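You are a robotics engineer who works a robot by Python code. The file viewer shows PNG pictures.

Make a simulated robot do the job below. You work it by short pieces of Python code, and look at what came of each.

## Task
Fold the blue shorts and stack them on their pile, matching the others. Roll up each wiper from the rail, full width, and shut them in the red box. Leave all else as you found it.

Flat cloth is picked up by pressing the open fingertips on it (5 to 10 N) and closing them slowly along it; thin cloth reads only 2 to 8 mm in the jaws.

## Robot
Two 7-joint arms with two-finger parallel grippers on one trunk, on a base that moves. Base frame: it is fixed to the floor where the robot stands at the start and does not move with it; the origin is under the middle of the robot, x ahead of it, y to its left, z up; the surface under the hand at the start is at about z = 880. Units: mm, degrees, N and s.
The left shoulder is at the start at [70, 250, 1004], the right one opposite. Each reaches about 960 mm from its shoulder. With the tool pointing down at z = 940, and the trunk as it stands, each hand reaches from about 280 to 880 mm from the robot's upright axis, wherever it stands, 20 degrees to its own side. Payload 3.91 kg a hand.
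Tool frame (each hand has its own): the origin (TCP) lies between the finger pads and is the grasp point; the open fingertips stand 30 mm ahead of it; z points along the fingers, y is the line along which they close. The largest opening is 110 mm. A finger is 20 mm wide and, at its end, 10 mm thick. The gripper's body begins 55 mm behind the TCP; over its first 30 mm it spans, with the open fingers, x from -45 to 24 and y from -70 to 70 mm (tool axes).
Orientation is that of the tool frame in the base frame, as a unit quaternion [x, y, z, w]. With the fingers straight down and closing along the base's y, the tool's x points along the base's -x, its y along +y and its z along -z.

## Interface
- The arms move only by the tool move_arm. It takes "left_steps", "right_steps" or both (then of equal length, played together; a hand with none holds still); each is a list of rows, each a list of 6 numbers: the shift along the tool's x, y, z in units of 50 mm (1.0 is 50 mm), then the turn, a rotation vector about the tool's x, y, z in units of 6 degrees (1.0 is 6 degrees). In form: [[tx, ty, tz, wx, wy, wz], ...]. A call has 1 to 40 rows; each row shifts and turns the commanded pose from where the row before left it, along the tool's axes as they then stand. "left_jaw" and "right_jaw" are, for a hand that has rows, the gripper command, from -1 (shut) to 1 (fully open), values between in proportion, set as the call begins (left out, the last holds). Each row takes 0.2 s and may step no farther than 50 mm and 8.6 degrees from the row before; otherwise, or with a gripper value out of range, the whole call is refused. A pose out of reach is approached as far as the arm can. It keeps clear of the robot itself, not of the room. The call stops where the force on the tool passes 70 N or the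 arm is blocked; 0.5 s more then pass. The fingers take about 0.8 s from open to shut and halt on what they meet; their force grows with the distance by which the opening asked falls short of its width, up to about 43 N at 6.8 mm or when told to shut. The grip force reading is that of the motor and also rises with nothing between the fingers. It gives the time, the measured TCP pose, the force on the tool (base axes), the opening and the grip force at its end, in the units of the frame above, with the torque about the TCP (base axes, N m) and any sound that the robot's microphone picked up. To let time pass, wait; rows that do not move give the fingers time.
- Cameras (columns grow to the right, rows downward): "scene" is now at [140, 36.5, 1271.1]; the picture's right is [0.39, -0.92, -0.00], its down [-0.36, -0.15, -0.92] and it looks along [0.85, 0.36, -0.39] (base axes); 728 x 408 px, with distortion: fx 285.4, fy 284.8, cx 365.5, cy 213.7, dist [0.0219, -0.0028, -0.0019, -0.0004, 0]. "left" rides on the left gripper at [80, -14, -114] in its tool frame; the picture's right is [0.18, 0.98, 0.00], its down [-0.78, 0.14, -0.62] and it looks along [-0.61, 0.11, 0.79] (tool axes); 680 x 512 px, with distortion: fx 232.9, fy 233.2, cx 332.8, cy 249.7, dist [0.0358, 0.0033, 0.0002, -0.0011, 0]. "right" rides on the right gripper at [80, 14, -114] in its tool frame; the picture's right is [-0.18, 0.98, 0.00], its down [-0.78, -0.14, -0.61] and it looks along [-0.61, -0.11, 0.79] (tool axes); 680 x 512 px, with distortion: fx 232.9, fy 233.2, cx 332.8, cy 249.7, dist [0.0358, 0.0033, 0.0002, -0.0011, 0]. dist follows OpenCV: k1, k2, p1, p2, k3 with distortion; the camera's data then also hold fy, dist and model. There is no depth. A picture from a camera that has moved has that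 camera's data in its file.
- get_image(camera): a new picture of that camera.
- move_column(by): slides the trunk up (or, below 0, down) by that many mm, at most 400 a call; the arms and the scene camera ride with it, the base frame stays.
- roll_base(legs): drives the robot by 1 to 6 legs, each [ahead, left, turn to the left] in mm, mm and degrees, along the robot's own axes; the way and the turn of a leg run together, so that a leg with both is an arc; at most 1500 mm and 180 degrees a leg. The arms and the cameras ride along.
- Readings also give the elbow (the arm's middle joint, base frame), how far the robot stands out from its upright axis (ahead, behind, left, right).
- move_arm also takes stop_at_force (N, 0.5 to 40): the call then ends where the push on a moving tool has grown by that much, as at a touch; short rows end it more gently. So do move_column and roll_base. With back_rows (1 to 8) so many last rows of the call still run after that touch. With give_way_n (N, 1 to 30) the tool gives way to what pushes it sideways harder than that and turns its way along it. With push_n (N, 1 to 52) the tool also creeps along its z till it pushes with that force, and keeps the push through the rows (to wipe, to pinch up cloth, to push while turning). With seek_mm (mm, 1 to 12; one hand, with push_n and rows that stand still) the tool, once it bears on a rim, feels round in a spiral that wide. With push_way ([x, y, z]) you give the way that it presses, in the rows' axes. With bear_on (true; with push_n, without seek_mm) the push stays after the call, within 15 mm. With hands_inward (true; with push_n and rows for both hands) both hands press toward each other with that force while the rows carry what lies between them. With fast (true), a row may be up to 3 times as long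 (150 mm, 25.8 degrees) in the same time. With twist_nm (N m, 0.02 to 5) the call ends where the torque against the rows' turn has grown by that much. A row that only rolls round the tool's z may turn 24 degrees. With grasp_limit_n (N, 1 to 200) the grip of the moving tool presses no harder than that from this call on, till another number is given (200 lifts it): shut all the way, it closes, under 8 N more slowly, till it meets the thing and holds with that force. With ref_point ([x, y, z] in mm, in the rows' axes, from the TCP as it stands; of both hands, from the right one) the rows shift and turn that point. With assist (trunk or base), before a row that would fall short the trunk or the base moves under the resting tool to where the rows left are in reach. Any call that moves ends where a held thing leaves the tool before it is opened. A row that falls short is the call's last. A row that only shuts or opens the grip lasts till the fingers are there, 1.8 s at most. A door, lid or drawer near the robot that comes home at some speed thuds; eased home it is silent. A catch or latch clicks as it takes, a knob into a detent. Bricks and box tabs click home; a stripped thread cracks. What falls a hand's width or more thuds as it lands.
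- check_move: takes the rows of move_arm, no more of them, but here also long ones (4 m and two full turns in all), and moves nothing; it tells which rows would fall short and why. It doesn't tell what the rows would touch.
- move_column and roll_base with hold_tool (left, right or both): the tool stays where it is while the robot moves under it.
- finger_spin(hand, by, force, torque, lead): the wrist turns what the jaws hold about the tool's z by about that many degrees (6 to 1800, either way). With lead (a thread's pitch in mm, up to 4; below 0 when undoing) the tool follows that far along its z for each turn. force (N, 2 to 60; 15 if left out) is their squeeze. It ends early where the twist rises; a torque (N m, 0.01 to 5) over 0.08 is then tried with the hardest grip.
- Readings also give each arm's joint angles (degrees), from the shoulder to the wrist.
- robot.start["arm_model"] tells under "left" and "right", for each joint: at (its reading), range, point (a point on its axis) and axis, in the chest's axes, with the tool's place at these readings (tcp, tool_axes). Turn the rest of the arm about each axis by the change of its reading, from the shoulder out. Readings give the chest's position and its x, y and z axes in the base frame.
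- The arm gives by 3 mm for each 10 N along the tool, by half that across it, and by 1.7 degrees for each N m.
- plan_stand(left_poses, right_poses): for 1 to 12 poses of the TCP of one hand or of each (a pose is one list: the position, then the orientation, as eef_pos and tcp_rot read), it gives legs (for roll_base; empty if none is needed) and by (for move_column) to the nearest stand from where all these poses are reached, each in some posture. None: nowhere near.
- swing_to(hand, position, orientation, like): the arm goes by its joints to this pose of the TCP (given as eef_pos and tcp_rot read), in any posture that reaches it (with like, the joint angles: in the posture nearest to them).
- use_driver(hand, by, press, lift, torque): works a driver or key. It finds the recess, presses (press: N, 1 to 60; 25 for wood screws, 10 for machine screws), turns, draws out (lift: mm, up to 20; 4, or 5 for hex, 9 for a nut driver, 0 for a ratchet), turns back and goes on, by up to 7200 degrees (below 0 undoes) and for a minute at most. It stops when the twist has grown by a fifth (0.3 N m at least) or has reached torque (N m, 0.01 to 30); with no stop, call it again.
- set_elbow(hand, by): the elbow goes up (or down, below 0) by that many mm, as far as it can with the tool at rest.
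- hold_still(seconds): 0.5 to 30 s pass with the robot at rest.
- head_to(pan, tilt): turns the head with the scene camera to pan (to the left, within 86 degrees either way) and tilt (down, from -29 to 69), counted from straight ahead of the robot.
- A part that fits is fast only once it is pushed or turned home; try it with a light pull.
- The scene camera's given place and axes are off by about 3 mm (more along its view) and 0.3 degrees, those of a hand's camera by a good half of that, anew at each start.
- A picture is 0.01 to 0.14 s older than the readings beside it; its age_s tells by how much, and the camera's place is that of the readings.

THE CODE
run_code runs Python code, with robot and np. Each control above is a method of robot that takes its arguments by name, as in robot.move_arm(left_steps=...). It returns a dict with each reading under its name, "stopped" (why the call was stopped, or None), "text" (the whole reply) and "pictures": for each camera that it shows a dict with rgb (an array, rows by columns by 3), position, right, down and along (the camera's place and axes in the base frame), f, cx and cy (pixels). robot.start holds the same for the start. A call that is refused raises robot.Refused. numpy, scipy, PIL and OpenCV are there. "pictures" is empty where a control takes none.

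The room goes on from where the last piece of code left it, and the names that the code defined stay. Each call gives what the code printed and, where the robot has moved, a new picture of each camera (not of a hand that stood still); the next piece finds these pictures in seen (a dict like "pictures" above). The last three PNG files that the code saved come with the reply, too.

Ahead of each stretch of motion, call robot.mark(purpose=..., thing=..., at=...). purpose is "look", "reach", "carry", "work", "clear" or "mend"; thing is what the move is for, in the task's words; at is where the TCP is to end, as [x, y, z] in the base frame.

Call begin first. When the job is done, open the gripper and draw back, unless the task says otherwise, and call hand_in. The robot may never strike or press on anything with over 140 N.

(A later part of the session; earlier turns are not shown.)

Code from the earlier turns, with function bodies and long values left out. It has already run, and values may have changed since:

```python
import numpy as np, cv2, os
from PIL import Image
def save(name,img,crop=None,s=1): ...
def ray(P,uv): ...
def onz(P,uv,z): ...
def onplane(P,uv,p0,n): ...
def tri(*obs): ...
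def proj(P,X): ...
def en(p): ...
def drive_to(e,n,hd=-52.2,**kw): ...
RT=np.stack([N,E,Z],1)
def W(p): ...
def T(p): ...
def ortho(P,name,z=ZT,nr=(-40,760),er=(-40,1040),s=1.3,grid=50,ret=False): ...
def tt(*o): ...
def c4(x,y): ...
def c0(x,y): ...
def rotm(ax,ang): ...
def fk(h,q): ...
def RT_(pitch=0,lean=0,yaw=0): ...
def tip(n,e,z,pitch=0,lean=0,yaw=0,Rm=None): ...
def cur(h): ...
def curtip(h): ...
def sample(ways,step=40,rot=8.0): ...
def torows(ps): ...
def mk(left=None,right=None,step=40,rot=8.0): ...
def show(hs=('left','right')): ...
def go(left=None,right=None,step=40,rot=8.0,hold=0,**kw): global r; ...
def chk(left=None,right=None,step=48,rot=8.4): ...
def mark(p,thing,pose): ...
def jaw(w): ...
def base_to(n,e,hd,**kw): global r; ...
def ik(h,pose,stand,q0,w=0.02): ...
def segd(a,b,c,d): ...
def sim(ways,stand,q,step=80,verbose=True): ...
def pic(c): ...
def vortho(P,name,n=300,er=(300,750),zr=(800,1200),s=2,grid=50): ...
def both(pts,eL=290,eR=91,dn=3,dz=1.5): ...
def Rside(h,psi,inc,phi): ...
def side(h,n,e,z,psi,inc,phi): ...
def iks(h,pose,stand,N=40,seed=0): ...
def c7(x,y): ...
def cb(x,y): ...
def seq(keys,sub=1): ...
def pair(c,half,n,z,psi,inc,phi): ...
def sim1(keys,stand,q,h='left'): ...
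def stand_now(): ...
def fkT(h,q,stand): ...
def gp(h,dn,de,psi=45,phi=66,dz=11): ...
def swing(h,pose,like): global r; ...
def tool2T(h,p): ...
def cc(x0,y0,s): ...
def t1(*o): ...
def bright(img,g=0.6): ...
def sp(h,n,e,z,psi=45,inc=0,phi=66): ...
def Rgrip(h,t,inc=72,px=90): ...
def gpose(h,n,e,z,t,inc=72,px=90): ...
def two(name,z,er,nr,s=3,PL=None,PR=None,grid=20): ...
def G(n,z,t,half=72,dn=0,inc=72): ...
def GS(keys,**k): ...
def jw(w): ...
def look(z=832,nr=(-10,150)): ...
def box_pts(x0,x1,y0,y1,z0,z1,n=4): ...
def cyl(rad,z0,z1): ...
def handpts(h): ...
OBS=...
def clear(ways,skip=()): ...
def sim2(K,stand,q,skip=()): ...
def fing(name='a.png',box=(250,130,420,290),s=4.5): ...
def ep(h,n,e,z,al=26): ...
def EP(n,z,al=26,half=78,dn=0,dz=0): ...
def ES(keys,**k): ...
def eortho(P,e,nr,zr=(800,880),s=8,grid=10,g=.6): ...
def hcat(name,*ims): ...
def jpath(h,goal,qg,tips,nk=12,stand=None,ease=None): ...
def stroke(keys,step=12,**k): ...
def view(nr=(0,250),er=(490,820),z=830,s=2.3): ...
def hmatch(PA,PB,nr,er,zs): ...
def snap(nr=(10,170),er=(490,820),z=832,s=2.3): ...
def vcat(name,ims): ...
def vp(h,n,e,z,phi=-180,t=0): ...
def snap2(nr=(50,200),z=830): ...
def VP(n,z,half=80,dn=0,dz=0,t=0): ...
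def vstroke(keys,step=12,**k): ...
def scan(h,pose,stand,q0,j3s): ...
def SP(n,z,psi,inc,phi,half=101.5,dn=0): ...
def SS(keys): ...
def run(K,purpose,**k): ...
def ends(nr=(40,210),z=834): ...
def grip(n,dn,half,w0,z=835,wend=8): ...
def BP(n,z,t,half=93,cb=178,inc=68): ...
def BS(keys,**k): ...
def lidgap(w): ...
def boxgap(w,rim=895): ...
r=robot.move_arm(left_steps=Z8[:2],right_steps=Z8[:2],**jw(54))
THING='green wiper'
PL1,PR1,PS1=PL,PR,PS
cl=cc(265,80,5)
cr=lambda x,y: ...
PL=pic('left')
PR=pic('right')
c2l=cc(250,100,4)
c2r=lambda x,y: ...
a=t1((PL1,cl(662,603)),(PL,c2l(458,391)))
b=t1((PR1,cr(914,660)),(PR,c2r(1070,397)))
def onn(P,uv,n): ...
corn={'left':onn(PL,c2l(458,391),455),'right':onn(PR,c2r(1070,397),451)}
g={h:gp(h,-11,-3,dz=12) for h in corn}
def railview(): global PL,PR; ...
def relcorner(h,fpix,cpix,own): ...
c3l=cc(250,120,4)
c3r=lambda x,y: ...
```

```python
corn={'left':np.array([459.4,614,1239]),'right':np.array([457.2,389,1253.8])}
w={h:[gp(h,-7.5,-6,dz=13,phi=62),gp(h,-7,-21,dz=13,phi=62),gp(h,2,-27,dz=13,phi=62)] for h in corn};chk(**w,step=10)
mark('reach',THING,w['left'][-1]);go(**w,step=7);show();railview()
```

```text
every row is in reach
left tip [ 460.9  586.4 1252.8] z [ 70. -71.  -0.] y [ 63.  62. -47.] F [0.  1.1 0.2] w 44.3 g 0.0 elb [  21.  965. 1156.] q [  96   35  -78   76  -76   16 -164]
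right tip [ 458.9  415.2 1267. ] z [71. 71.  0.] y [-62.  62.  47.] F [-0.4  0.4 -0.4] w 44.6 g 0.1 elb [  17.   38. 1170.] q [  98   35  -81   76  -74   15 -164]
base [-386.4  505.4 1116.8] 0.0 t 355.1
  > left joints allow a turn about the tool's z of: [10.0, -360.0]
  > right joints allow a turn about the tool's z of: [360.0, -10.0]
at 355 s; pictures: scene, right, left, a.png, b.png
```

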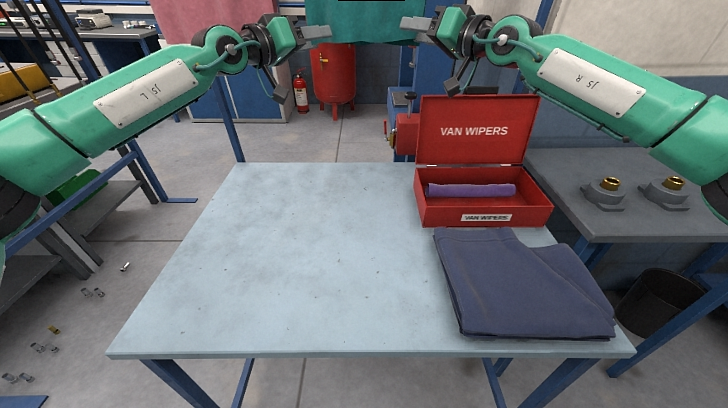

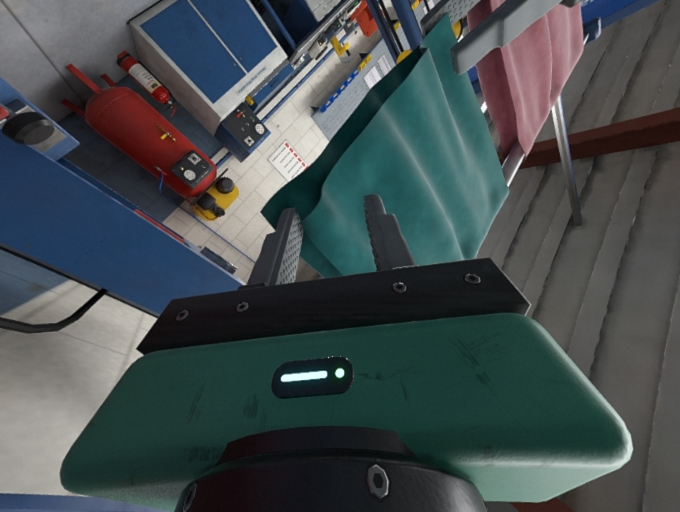

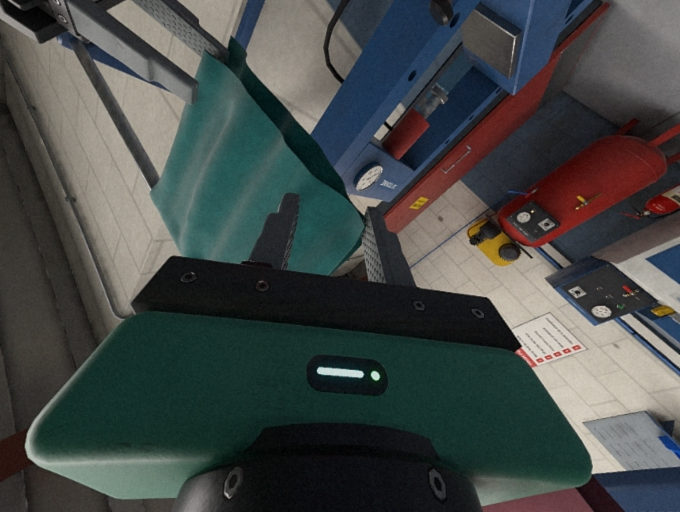

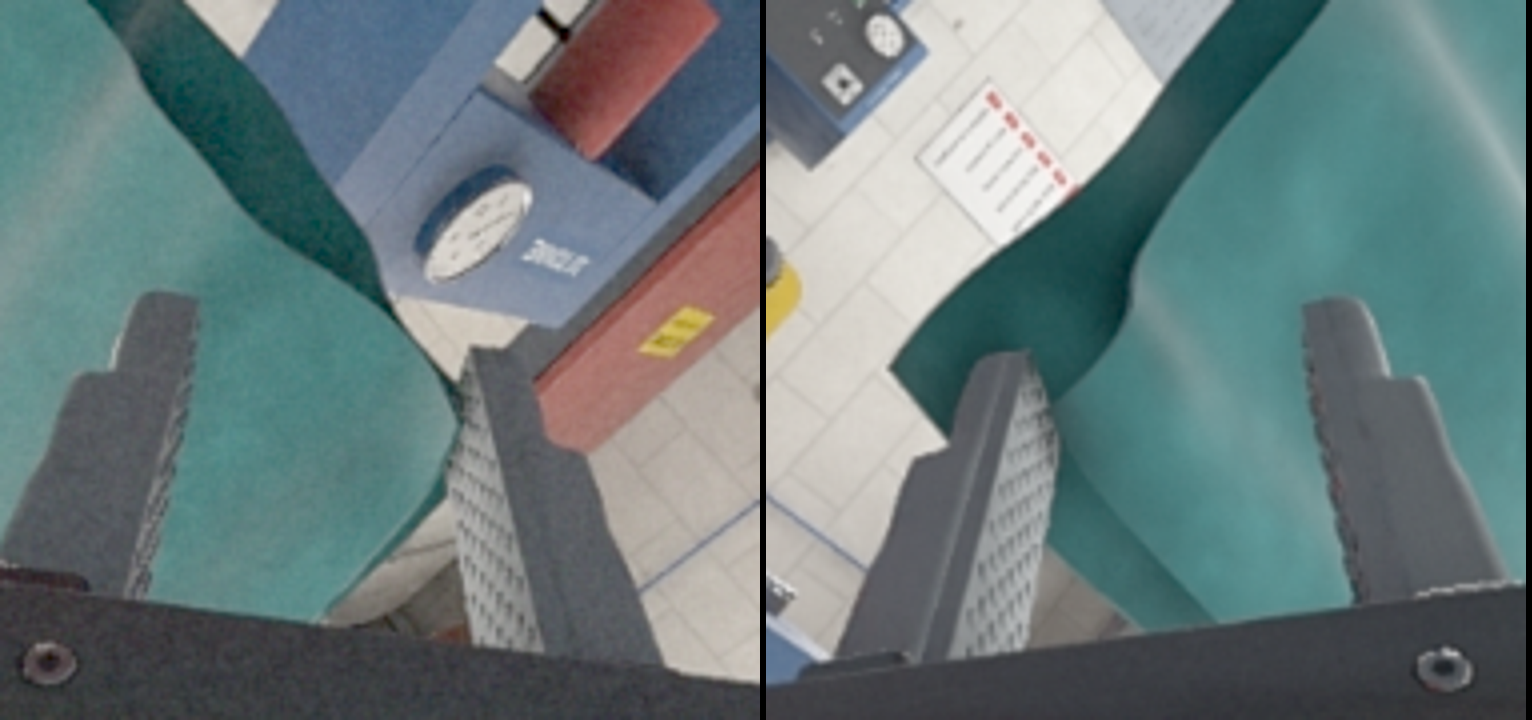

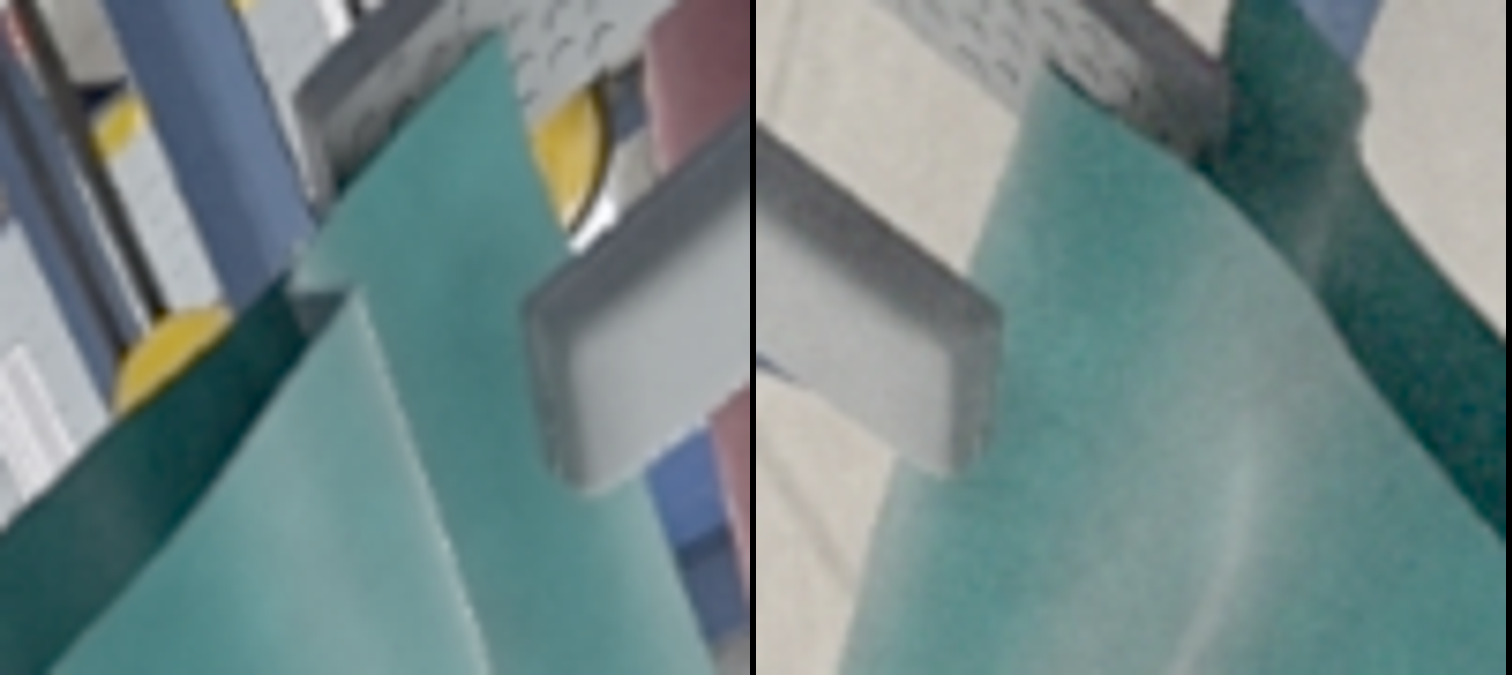

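```python
g={h:gp(h,4,-22,dz=12,phi=62) for h in corn};go(left=[g['left']],right=[g['right']],step=4,**jw(20))
g={h:gp(h,5,-19,dz=11,phi=62) for h in corn};go(left=[g['left']],right=[g['right']],step=4,hold=2,left_jaw=-1,right_jaw=-1);show();railview()
```

```text
left tip [ 464.3  594.7 1250. ] z [ 71. -70.  -0.] y [ 62.  63. -47.] F [ 0.1  1.2 -0.1] w 1.9 g 43.1 elb [  20.  968. 1153.] q [  95   35  -78   76  -76   16 -165]
right tip [ 462.5  407.6 1265.1] z [71. 70. -0.] y [-62.  63.  47.] F [-0.4  0.3 -0.2] w 2.7 g 7.6 elb [  18.   38. 1164.] q [  97   35  -79   75  -73   17 -167]
base [-386.4  505.4 1116.7] 0.0 t 357.3
  > left_mean force: [1.0, 0.76, 0.1]
  > right_mean force: [-0.06, 0.42, -0.17]
  > left joints allow a turn about the tool's z of: [0.0, -360.0]
  > right joints allow a turn about the tool's z of: [360.0, 0.0]
at 357 s; pictures: scene, right, left, a.png, b.png
```

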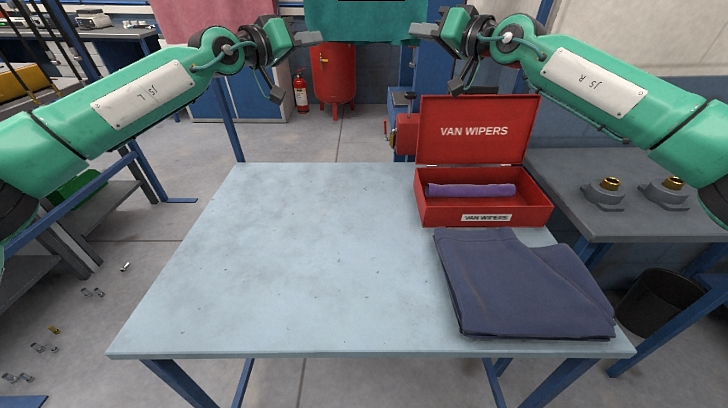

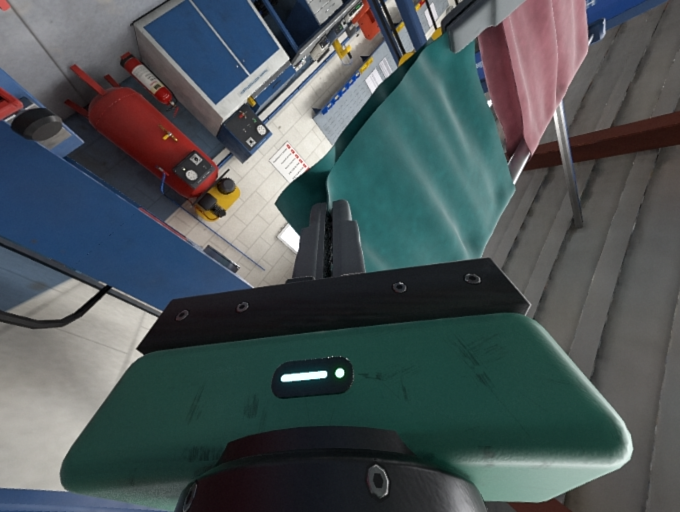

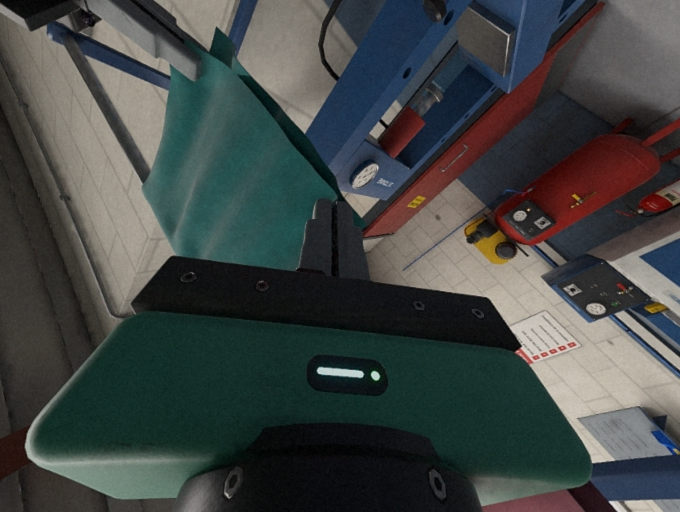

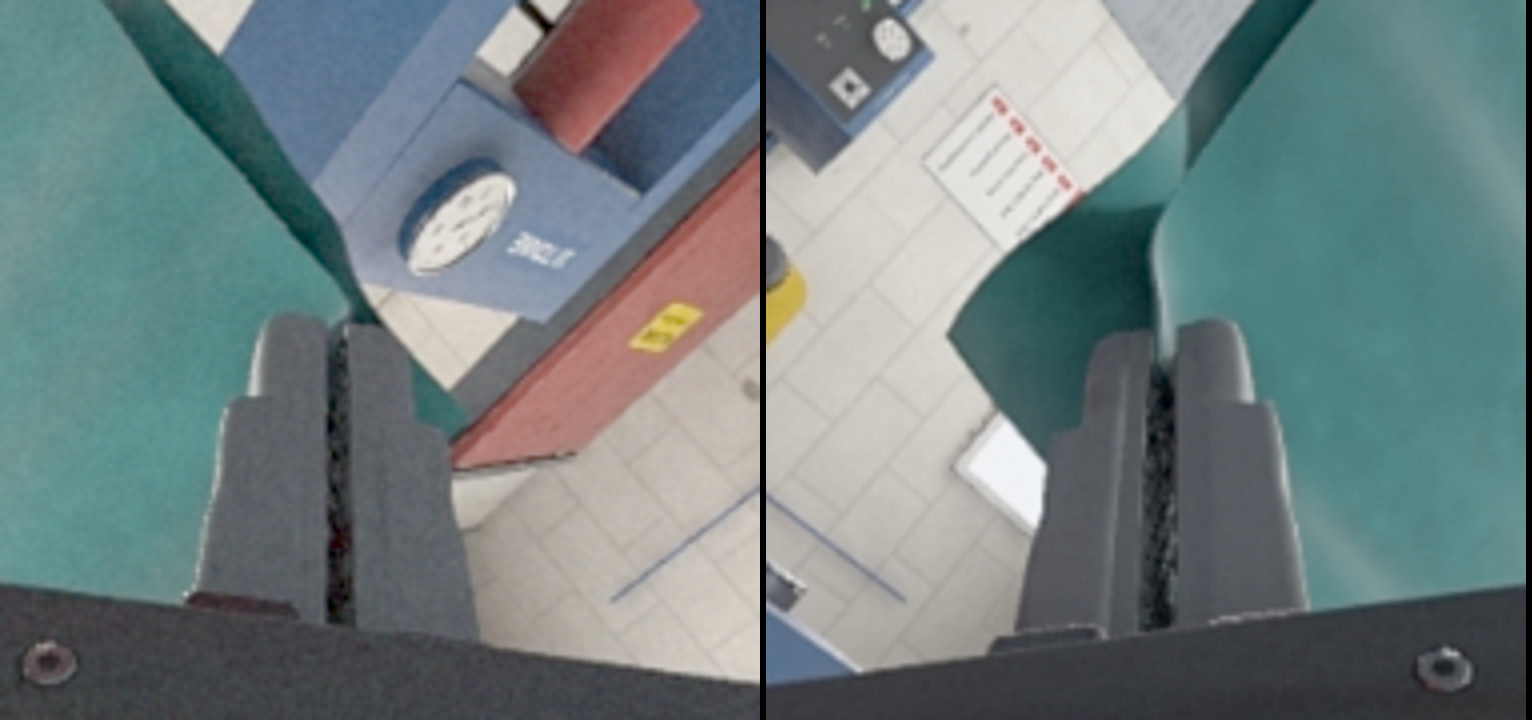

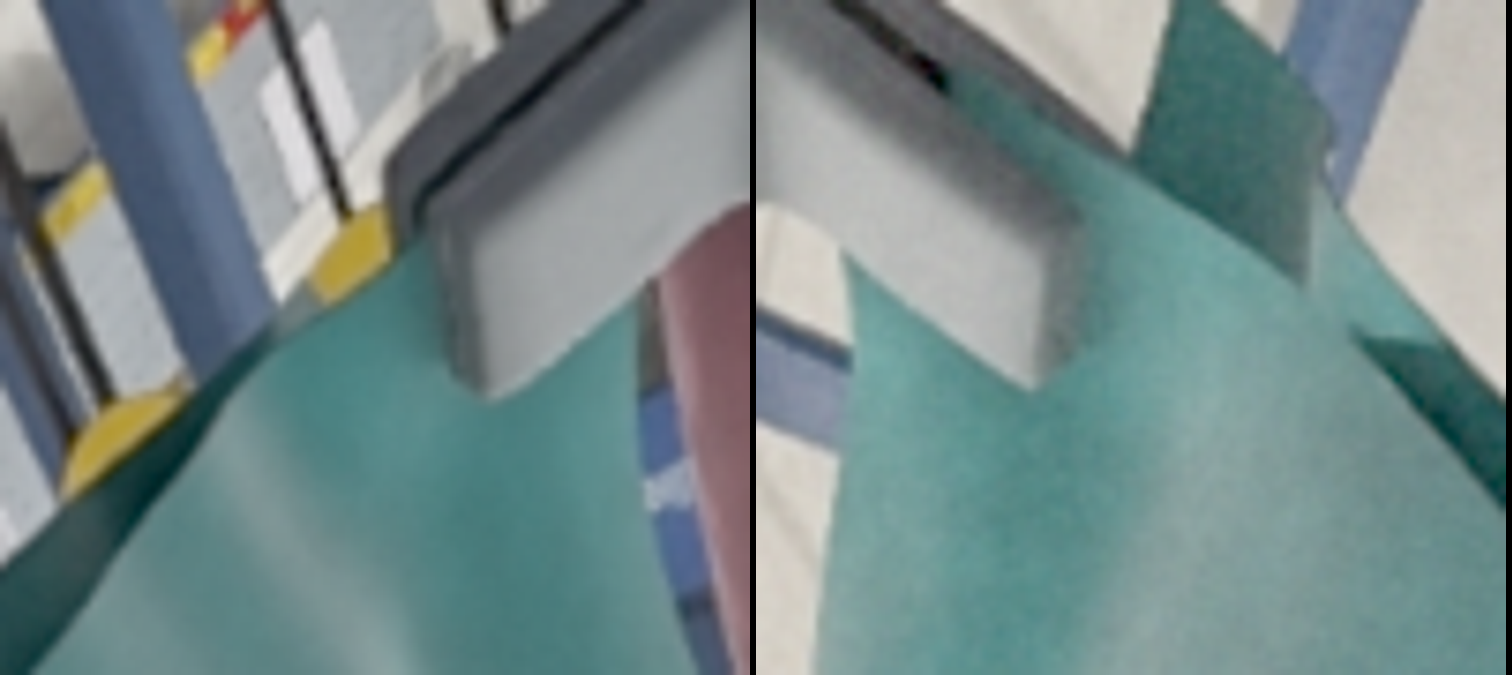

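```python
import inspect
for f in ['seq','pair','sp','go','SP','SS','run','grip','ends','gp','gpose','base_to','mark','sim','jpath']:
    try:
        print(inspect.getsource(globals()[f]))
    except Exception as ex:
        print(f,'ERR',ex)
```

```text
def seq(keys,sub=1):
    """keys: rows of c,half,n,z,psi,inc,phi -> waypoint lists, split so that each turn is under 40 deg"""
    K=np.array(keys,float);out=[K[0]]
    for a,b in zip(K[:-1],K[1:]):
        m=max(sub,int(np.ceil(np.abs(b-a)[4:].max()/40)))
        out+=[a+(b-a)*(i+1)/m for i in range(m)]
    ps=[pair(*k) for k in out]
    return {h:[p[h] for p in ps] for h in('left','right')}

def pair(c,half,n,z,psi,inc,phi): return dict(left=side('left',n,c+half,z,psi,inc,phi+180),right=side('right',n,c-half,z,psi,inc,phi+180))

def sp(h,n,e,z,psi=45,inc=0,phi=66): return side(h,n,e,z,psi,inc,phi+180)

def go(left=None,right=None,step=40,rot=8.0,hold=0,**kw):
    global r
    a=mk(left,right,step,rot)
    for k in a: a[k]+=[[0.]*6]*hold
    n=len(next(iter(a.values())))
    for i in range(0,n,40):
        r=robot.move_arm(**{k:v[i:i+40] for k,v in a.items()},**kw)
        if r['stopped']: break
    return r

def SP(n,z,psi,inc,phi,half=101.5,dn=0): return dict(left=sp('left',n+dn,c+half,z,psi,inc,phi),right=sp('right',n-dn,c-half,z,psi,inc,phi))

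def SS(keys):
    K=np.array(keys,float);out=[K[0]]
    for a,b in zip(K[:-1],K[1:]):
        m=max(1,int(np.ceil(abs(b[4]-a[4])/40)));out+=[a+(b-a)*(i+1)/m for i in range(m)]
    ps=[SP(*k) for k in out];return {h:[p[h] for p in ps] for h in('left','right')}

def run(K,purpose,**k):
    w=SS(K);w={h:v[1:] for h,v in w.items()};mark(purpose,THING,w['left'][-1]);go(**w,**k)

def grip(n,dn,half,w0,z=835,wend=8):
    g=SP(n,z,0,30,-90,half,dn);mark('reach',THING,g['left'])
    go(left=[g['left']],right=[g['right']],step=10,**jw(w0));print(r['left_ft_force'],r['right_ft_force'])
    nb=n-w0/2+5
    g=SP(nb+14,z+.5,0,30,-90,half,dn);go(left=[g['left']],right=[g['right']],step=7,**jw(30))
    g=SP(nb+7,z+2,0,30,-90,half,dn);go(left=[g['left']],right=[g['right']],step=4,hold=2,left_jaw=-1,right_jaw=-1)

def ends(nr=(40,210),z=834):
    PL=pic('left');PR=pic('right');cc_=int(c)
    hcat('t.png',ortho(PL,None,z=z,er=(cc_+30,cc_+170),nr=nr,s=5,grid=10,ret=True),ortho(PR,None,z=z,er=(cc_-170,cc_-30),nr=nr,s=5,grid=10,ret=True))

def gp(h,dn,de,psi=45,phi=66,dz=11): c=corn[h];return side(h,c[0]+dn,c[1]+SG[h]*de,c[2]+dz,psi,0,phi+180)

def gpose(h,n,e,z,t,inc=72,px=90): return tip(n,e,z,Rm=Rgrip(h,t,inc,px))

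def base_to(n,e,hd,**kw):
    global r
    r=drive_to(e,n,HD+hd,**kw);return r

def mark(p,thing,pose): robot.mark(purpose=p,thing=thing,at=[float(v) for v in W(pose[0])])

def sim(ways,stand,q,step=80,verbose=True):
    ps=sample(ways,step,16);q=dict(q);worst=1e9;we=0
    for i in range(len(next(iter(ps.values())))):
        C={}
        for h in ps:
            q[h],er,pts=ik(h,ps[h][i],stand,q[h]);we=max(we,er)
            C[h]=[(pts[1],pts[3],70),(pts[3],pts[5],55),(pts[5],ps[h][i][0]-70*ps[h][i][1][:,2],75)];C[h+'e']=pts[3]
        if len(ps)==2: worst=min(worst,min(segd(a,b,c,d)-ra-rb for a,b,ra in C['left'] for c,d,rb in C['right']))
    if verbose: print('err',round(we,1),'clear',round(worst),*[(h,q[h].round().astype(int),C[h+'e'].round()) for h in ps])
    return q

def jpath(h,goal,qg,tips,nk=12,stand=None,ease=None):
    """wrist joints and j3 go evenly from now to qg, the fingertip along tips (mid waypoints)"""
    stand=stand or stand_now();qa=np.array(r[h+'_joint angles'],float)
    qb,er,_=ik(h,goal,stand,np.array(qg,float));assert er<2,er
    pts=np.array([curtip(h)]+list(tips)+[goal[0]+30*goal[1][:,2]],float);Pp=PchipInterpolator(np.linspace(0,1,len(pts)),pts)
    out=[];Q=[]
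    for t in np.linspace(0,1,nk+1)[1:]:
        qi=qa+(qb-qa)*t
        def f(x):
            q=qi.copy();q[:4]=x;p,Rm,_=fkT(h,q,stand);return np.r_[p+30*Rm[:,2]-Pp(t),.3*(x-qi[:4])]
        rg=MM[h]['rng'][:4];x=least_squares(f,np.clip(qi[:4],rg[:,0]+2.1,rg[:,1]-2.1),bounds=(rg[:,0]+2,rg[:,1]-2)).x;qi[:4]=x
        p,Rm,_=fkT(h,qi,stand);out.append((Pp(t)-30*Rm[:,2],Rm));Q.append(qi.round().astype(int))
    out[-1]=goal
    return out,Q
at 357 s; pictures: none, as the robot has not moved
```

```python
PL=pic('left');PR=pic('right');PS=pic('scene')
hcat('t.png',PL['rgb'],PR['rgb'])
from PIL import Image
Image.fromarray(PS['rgb']).resize((1456,816)).save('s.png')
print(curtip('left'),curtip('right'),stand_now())
print(r['left_joint angles'],r['right_joint angles'])
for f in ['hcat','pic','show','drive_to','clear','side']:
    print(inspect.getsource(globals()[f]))
```

```text
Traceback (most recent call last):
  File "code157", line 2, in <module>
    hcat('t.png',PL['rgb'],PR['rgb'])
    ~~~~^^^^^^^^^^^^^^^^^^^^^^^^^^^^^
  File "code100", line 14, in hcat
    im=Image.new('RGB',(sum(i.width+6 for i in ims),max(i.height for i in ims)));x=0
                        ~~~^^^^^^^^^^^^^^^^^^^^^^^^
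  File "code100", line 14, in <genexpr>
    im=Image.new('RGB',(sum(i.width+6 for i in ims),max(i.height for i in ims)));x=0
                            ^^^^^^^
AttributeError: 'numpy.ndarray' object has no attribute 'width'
at 358 s; pictures: none, as the robot has not moved
```

```python
from PIL import Image
hcat('t.png',Image.fromarray(PL['rgb']),Image.fromarray(PR['rgb']))
Image.fromarray(PS['rgb']).resize((1456,816)).save('s.png')
print(curtip('left'),curtip('right'),stand_now())
print(r['left_joint angles'],r['right_joint angles'])
```

```text
[ 464.3  594.7 1250. ] [ 462.5  407.6 1265.1] (np.float64(-381.0993295098818), np.float64(502.68510127824413), np.float64(0.004029447318025348), np.float64(1116.7))
[95.4, 35.4, -77.9, 75.7, -76.1, 16.3, -165.1] [97.3, 35.2, -78.7, 74.9, -73.1, 17.1, -166.7]
at 358 s; pictures: t.png, s.png
```

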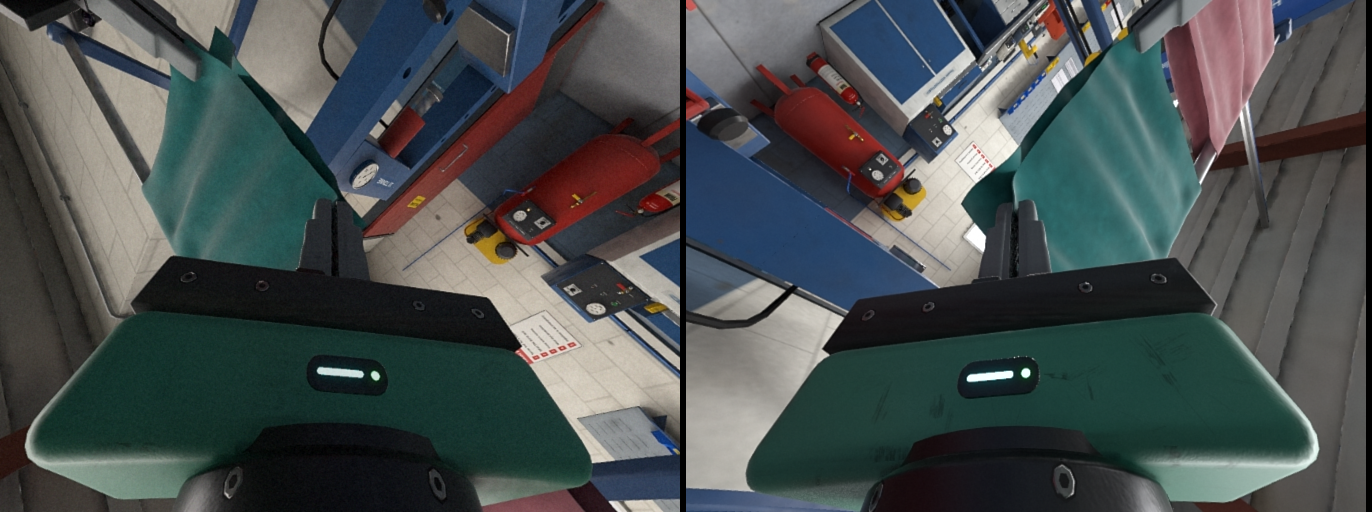

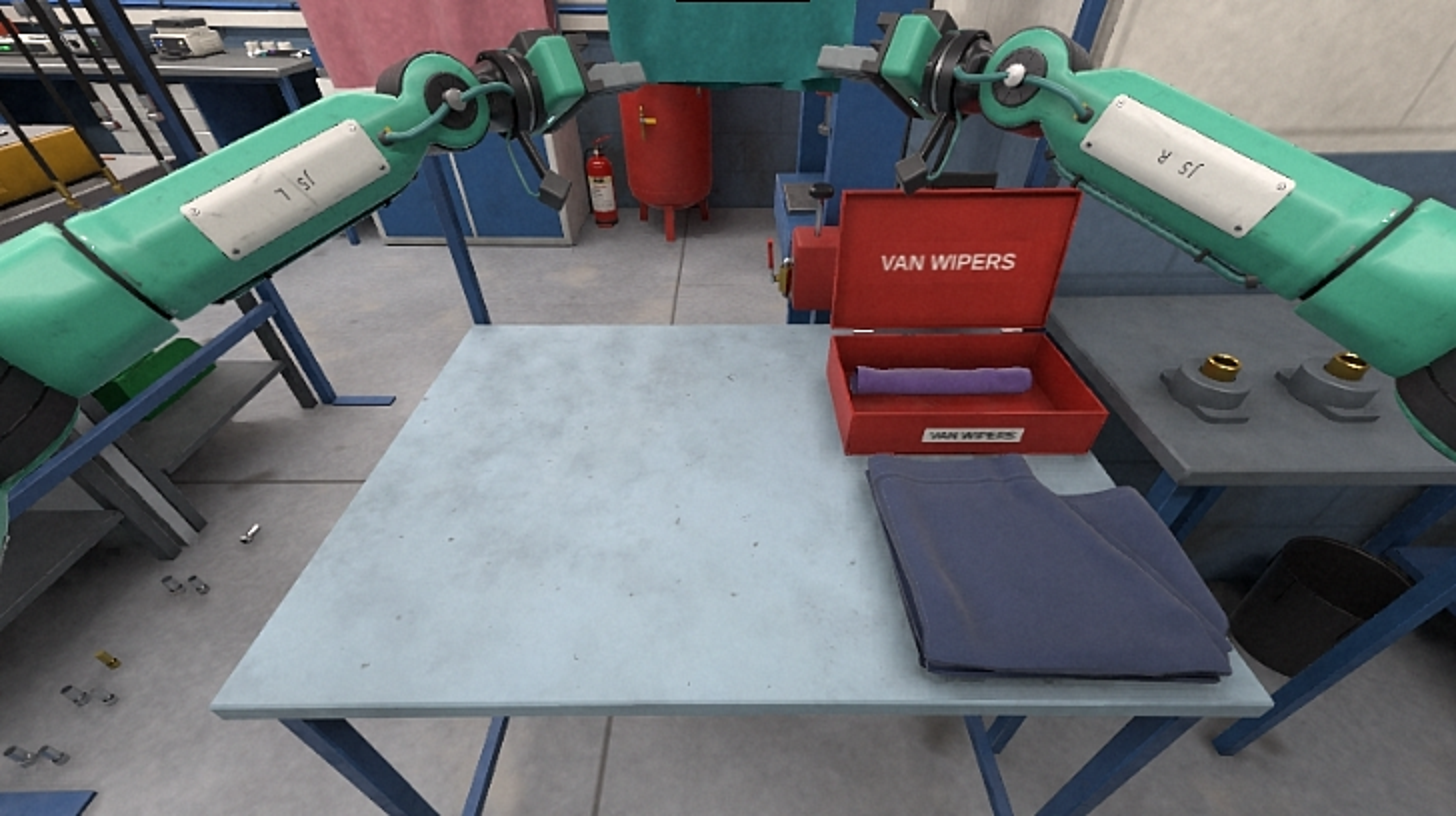

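```python
c=501
K1=[(c,93.5,463.4,1257.5,45,0,62),(c,94,420,1255,32,0,42),(c,95,370,1256,12,0,5)]
K2=[K1[-1],(c,95,342,1258,0,0,-65),(c,95,325,1260,0,0,-150),(c,95,305,1268,0,0,-215),(c,95,250,1280,0,0,-265),(c,95,195,1290,0,0,-285)]
w1=seq(K1);w2=seq(K2)
q={h:np.array(r[h+'_joint angles'],float) for h in('left','right')}
q=sim(w1,stand_now(),q);clear(w1,skip=('green',))
q=sim(w2,stand_now(),q);clear(w2,skip=('green',))
print(OBS)
```

```text
err 0.0 clear 178 ('left', array([  86,   35,  -59,   69,  -35,   52, -153]), array([  24.,  966., 1104.])) ('right', array([  85,   35,  -59,   69,  -36,   53, -152]), array([  24.,   39., 1102.]))
{'pink': (-8, 'left', 0, 13), 'hands': 201}
err 0.0 clear 236 ('left', array([ 130,   49, -121,   97,   27,   50,  103]), array([ -99., 1042., 1290.])) ('right', array([ 130,   49, -121,   97,   26,   50,  104]), array([ -99.,  -39., 1287.]))
{'pink': (13, 'left', 28, 52), 'hands': 344}
{'green': ([448, 490], [383, 621], [1228, 1450]), 'pink': ([448, 495], [672, 925], [1228, 1450]), 'rail': ([455, 490], [10, 1000], [1412, 1450]), 'table': ([0, 692], [0, 980], [780, 819]), 'pile': ([10, 300], [15, 332], [819, 872]), 'box': ([333, 537], [10, 347], [819, 892]), 'lid': ([537, 590], [8, 345], [885, 1100])}
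at 358 s; pictures: none, as the robot has not moved
```

```python
w={h:v[1:] for h,v in w1.items()}
mark('work',THING,w['left'][-1]);go(**w,step=25,rot=8);show()
fing()
```

```text
left tip [ 369.   596.2 1256.8] z [ 21. -98.   0.] y [   9.    2. -100.] F [ 0.3  1.3 -0.3] w 1.9 g 43.0 elb [  24.  963. 1095.] q [  85   34  -56   70  -39   53 -150]
right tip [ 369.7  406.2 1256. ] z [21. 98.  1.] y [ -9.   1. 100.] F [-0.1  0.2 -0.5] w 2.7 g 7.4 elb [  23.   43. 1089.] q [  84   34  -54   70  -40   53 -150]
base [-386.4  505.4 1114.7] 0.0 t 360.1
  > left joints allow a turn about the tool's z of: [30.0, -360.0]
  > right joints allow a turn about the tool's z of: [360.0, -30.0]
at 360 s; pictures: scene, right, left, a.png
```

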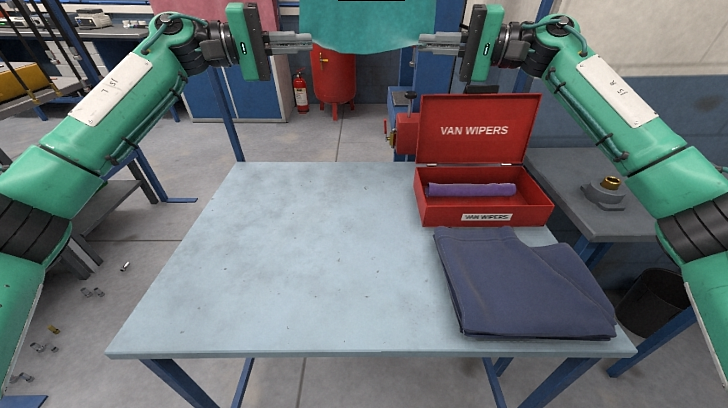

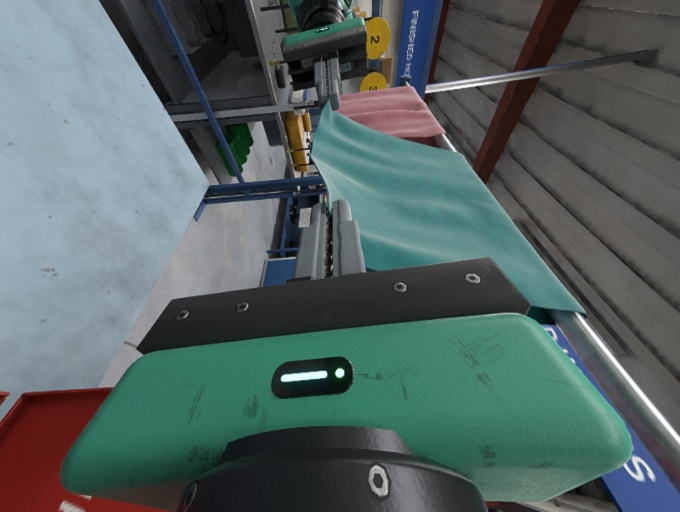

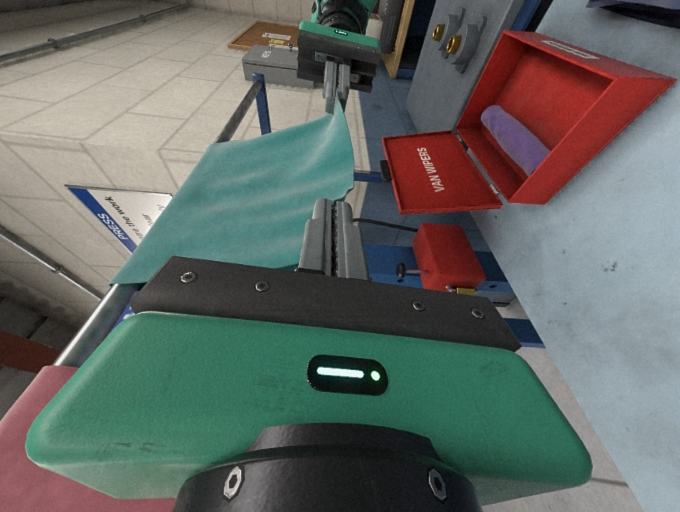

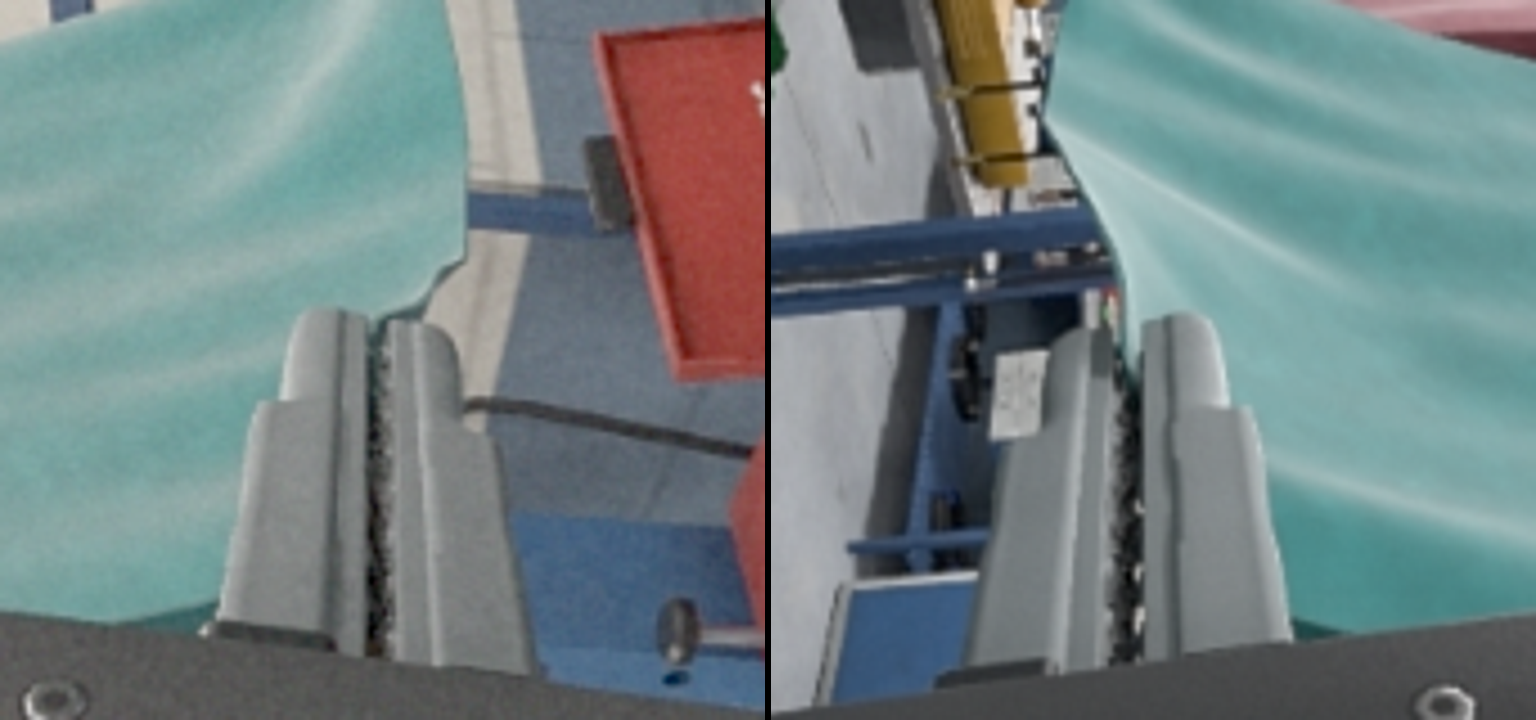

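```python
print(r['text'])
PL=pic('left');PR=pic('right');PS=pic('scene')
A=Image.fromarray(bright(PL['rgb'],.7));B=Image.fromarray(bright(PR['rgb'],.7))
hcat('b.png',B.crop((290,70,490,250)).resize((800,720),Image.BICUBIC),A.crop((190,70,390,250)).resize((800,720),Image.BICUBIC))
Image.fromarray(PS['rgb']).crop((240,0,500,110)).resize((1560,660),Image.BICUBIC).save('s.png')
```

```text
time_s: 360.1
left_eef_pos: [1339.8, 551.9, 1256.8]
left_tcp_rot: [-0.273, -0.652, 0.674, 0.213]
left_ft_force: [1.2, 0.6, -0.3]
left_wrist_torque: [-0.04, -0.01, -0.08]
left_grip_width: 1.9
left_finger_force: 43.0
left_joint angles: [84.7, 34.3, -55.6, 70.2, -39.1, 53.2, -150.2]
left_elbow: [1398.1, 1026.9, 1095.1]
right_eef_pos: [1143.9, 398.7, 1255.7]
right_tcp_rot: [0.348, 0.612, 0.584, 0.404]
right_ft_force: [0.1, 0.2, -0.5]
right_wrist_torque: [0.01, -0.07, -0.03]
right_grip_width: 2.7
right_finger_force: 7.4
right_joint angles: [83.6, 33.9, -53.9, 70.3, -40.4, 53.4, -149.6]
right_elbow: [670.9, 462.1, 1089.1]
left joints allow a turn about the tool's z of: [30.0, -360.0]
right joints allow a turn about the tool's z of: [360.0, -30.0]
trunk travel left (down, up): [-550.0, 390.0]
robot x, y, heading: [784.8, 1069.4, -52.1]
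stands out: [780.0, 290.0, 550.0, 550.0]
chest position: [786.1, 1063.4, 1114.7]
chest axes: [[0.6131, -0.79, -0.0049], [0.79, 0.6131, 0.0], [0.003, -0.0039, 1.0]]
head pan, tilt: [-0.1, 39.9]
at 361 s; pictures: b.png, s.png
```

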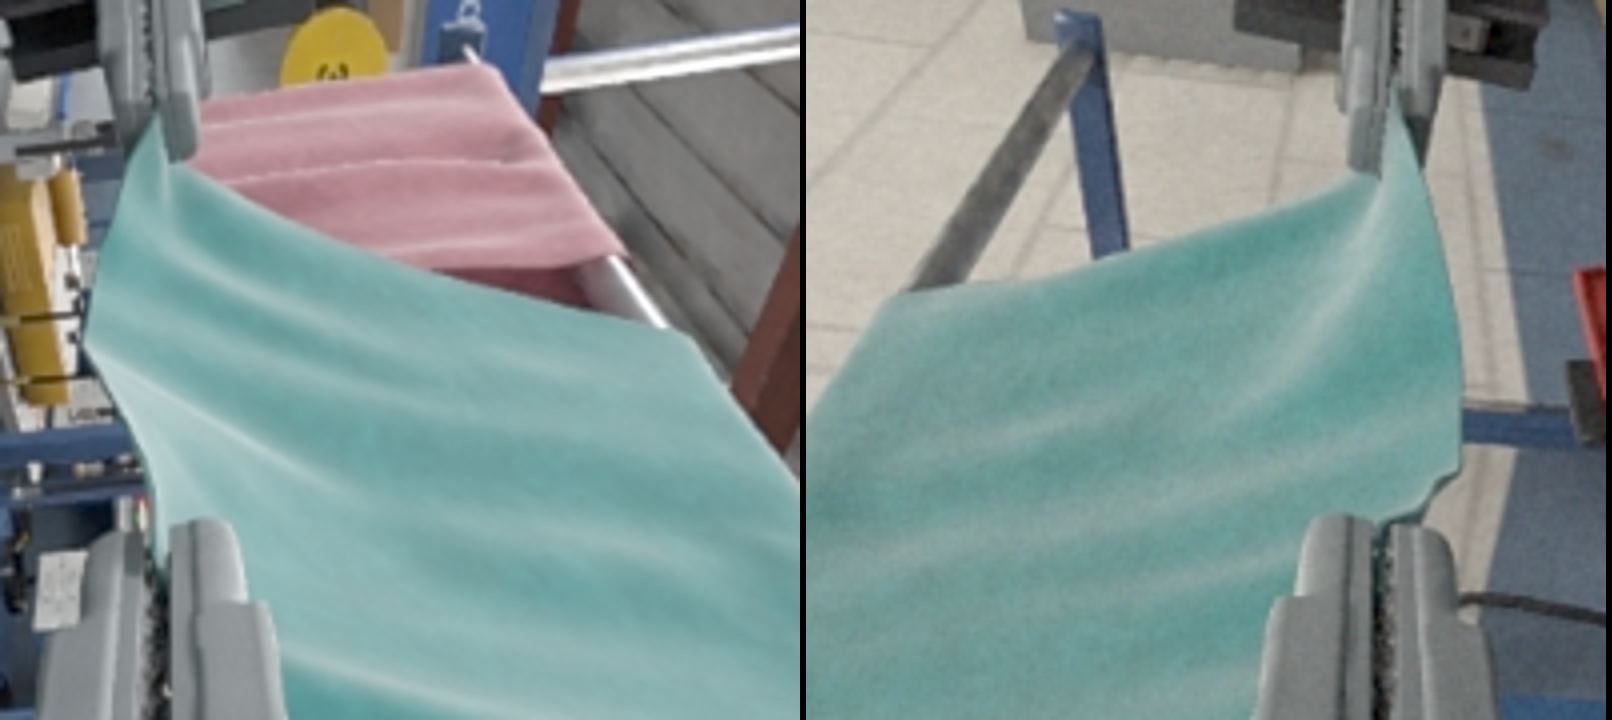

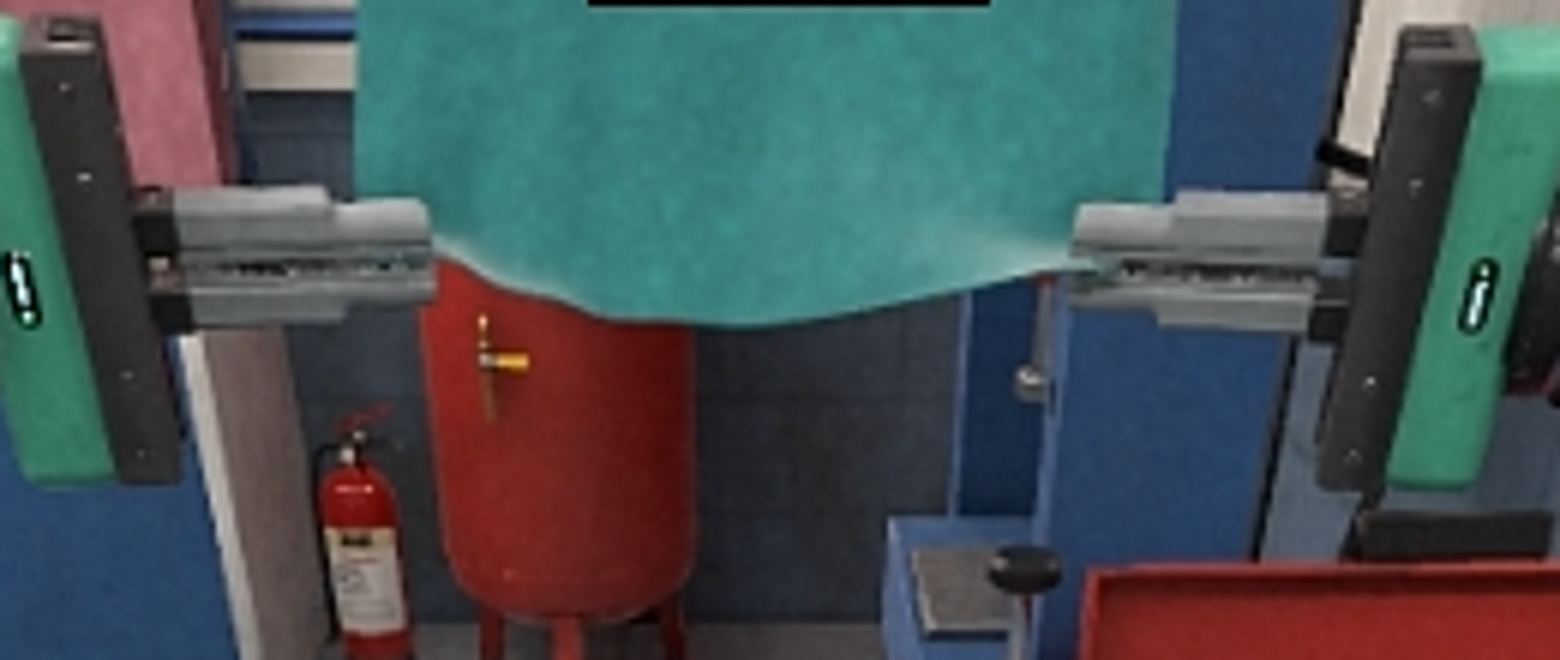

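```python
import linecache
ks=sorted([k for k in linecache.cache if k.startswith('code')],key=lambda s:int(s[4:]))
print(ks[-12:],len(ks))
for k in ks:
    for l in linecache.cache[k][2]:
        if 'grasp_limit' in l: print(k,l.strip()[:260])
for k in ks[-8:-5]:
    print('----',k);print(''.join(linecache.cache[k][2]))
```

```text
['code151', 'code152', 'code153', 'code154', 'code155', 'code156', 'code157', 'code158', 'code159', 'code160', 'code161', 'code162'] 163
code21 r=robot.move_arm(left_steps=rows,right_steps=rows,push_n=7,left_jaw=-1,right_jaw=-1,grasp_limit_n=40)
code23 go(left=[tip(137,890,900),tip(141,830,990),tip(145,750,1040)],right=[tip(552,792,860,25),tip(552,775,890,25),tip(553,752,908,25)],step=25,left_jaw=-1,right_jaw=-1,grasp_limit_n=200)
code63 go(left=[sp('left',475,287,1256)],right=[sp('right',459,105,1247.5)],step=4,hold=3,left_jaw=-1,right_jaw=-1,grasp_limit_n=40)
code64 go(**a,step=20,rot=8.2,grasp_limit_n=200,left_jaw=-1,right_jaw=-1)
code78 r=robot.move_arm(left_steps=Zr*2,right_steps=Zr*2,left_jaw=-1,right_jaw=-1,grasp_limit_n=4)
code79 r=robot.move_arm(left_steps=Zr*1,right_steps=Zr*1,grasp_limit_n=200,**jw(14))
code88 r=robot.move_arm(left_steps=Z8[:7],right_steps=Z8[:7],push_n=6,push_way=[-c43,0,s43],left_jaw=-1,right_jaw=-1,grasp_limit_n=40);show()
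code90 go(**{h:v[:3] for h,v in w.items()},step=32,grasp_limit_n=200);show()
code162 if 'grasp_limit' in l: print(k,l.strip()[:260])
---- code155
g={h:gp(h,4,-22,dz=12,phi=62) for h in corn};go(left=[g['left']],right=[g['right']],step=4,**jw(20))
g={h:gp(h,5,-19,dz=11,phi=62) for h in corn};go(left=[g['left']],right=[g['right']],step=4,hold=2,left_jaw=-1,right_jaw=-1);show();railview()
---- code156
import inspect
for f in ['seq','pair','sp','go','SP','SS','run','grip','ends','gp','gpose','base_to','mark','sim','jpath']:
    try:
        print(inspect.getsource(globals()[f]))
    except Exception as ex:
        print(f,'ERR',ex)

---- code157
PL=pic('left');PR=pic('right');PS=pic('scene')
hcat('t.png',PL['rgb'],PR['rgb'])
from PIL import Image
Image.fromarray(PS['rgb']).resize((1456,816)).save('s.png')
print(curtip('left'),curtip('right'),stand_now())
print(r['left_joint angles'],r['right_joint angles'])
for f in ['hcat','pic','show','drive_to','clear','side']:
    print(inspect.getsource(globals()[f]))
at 361 s; pictures: none, as the robot has not moved
```

```python
K2=[K1[-1],(c,97,342,1258,0,0,-65),(c,97,325,1260,0,0,-150)]
w=seq(K2);w={h:v[1:] for h,v in w.items()}
mark('work',THING,w['left'][-1]);go(**w,step=25,rot=8.3,left_jaw=-1,right_jaw=-1,grasp_limit_n=200);show()
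fing()
```

```text
left tip [ 325.3  597.9 1259.6] z [  -0. -100.   -0.] y [-49.  -0.  87.] F [ 0.4 -0.2 -0.1] w 1.9 g 43.2 elb [   2.  988. 1176.] q [100  39 -85  70  -4  60 -14]
right tip [ 325.1  403.7 1261.2] z [ -1. 100.   0.] y [ 50.   0. -87.] F [-0.1 -0.  -0.5] w 2.7 g 7.1 elb [   3.   18. 1170.] q [ 99  39 -83  69  -6  60 -13]
base [-386.4  505.4 1115.5] 0.0 t 365.0
  > left joints allow a turn about the tool's z of: [180.0, -210.0]
  > right joints allow a turn about the tool's z of: [210.0, -180.0]
at 365 s; pictures: scene, right, left, a.png
```

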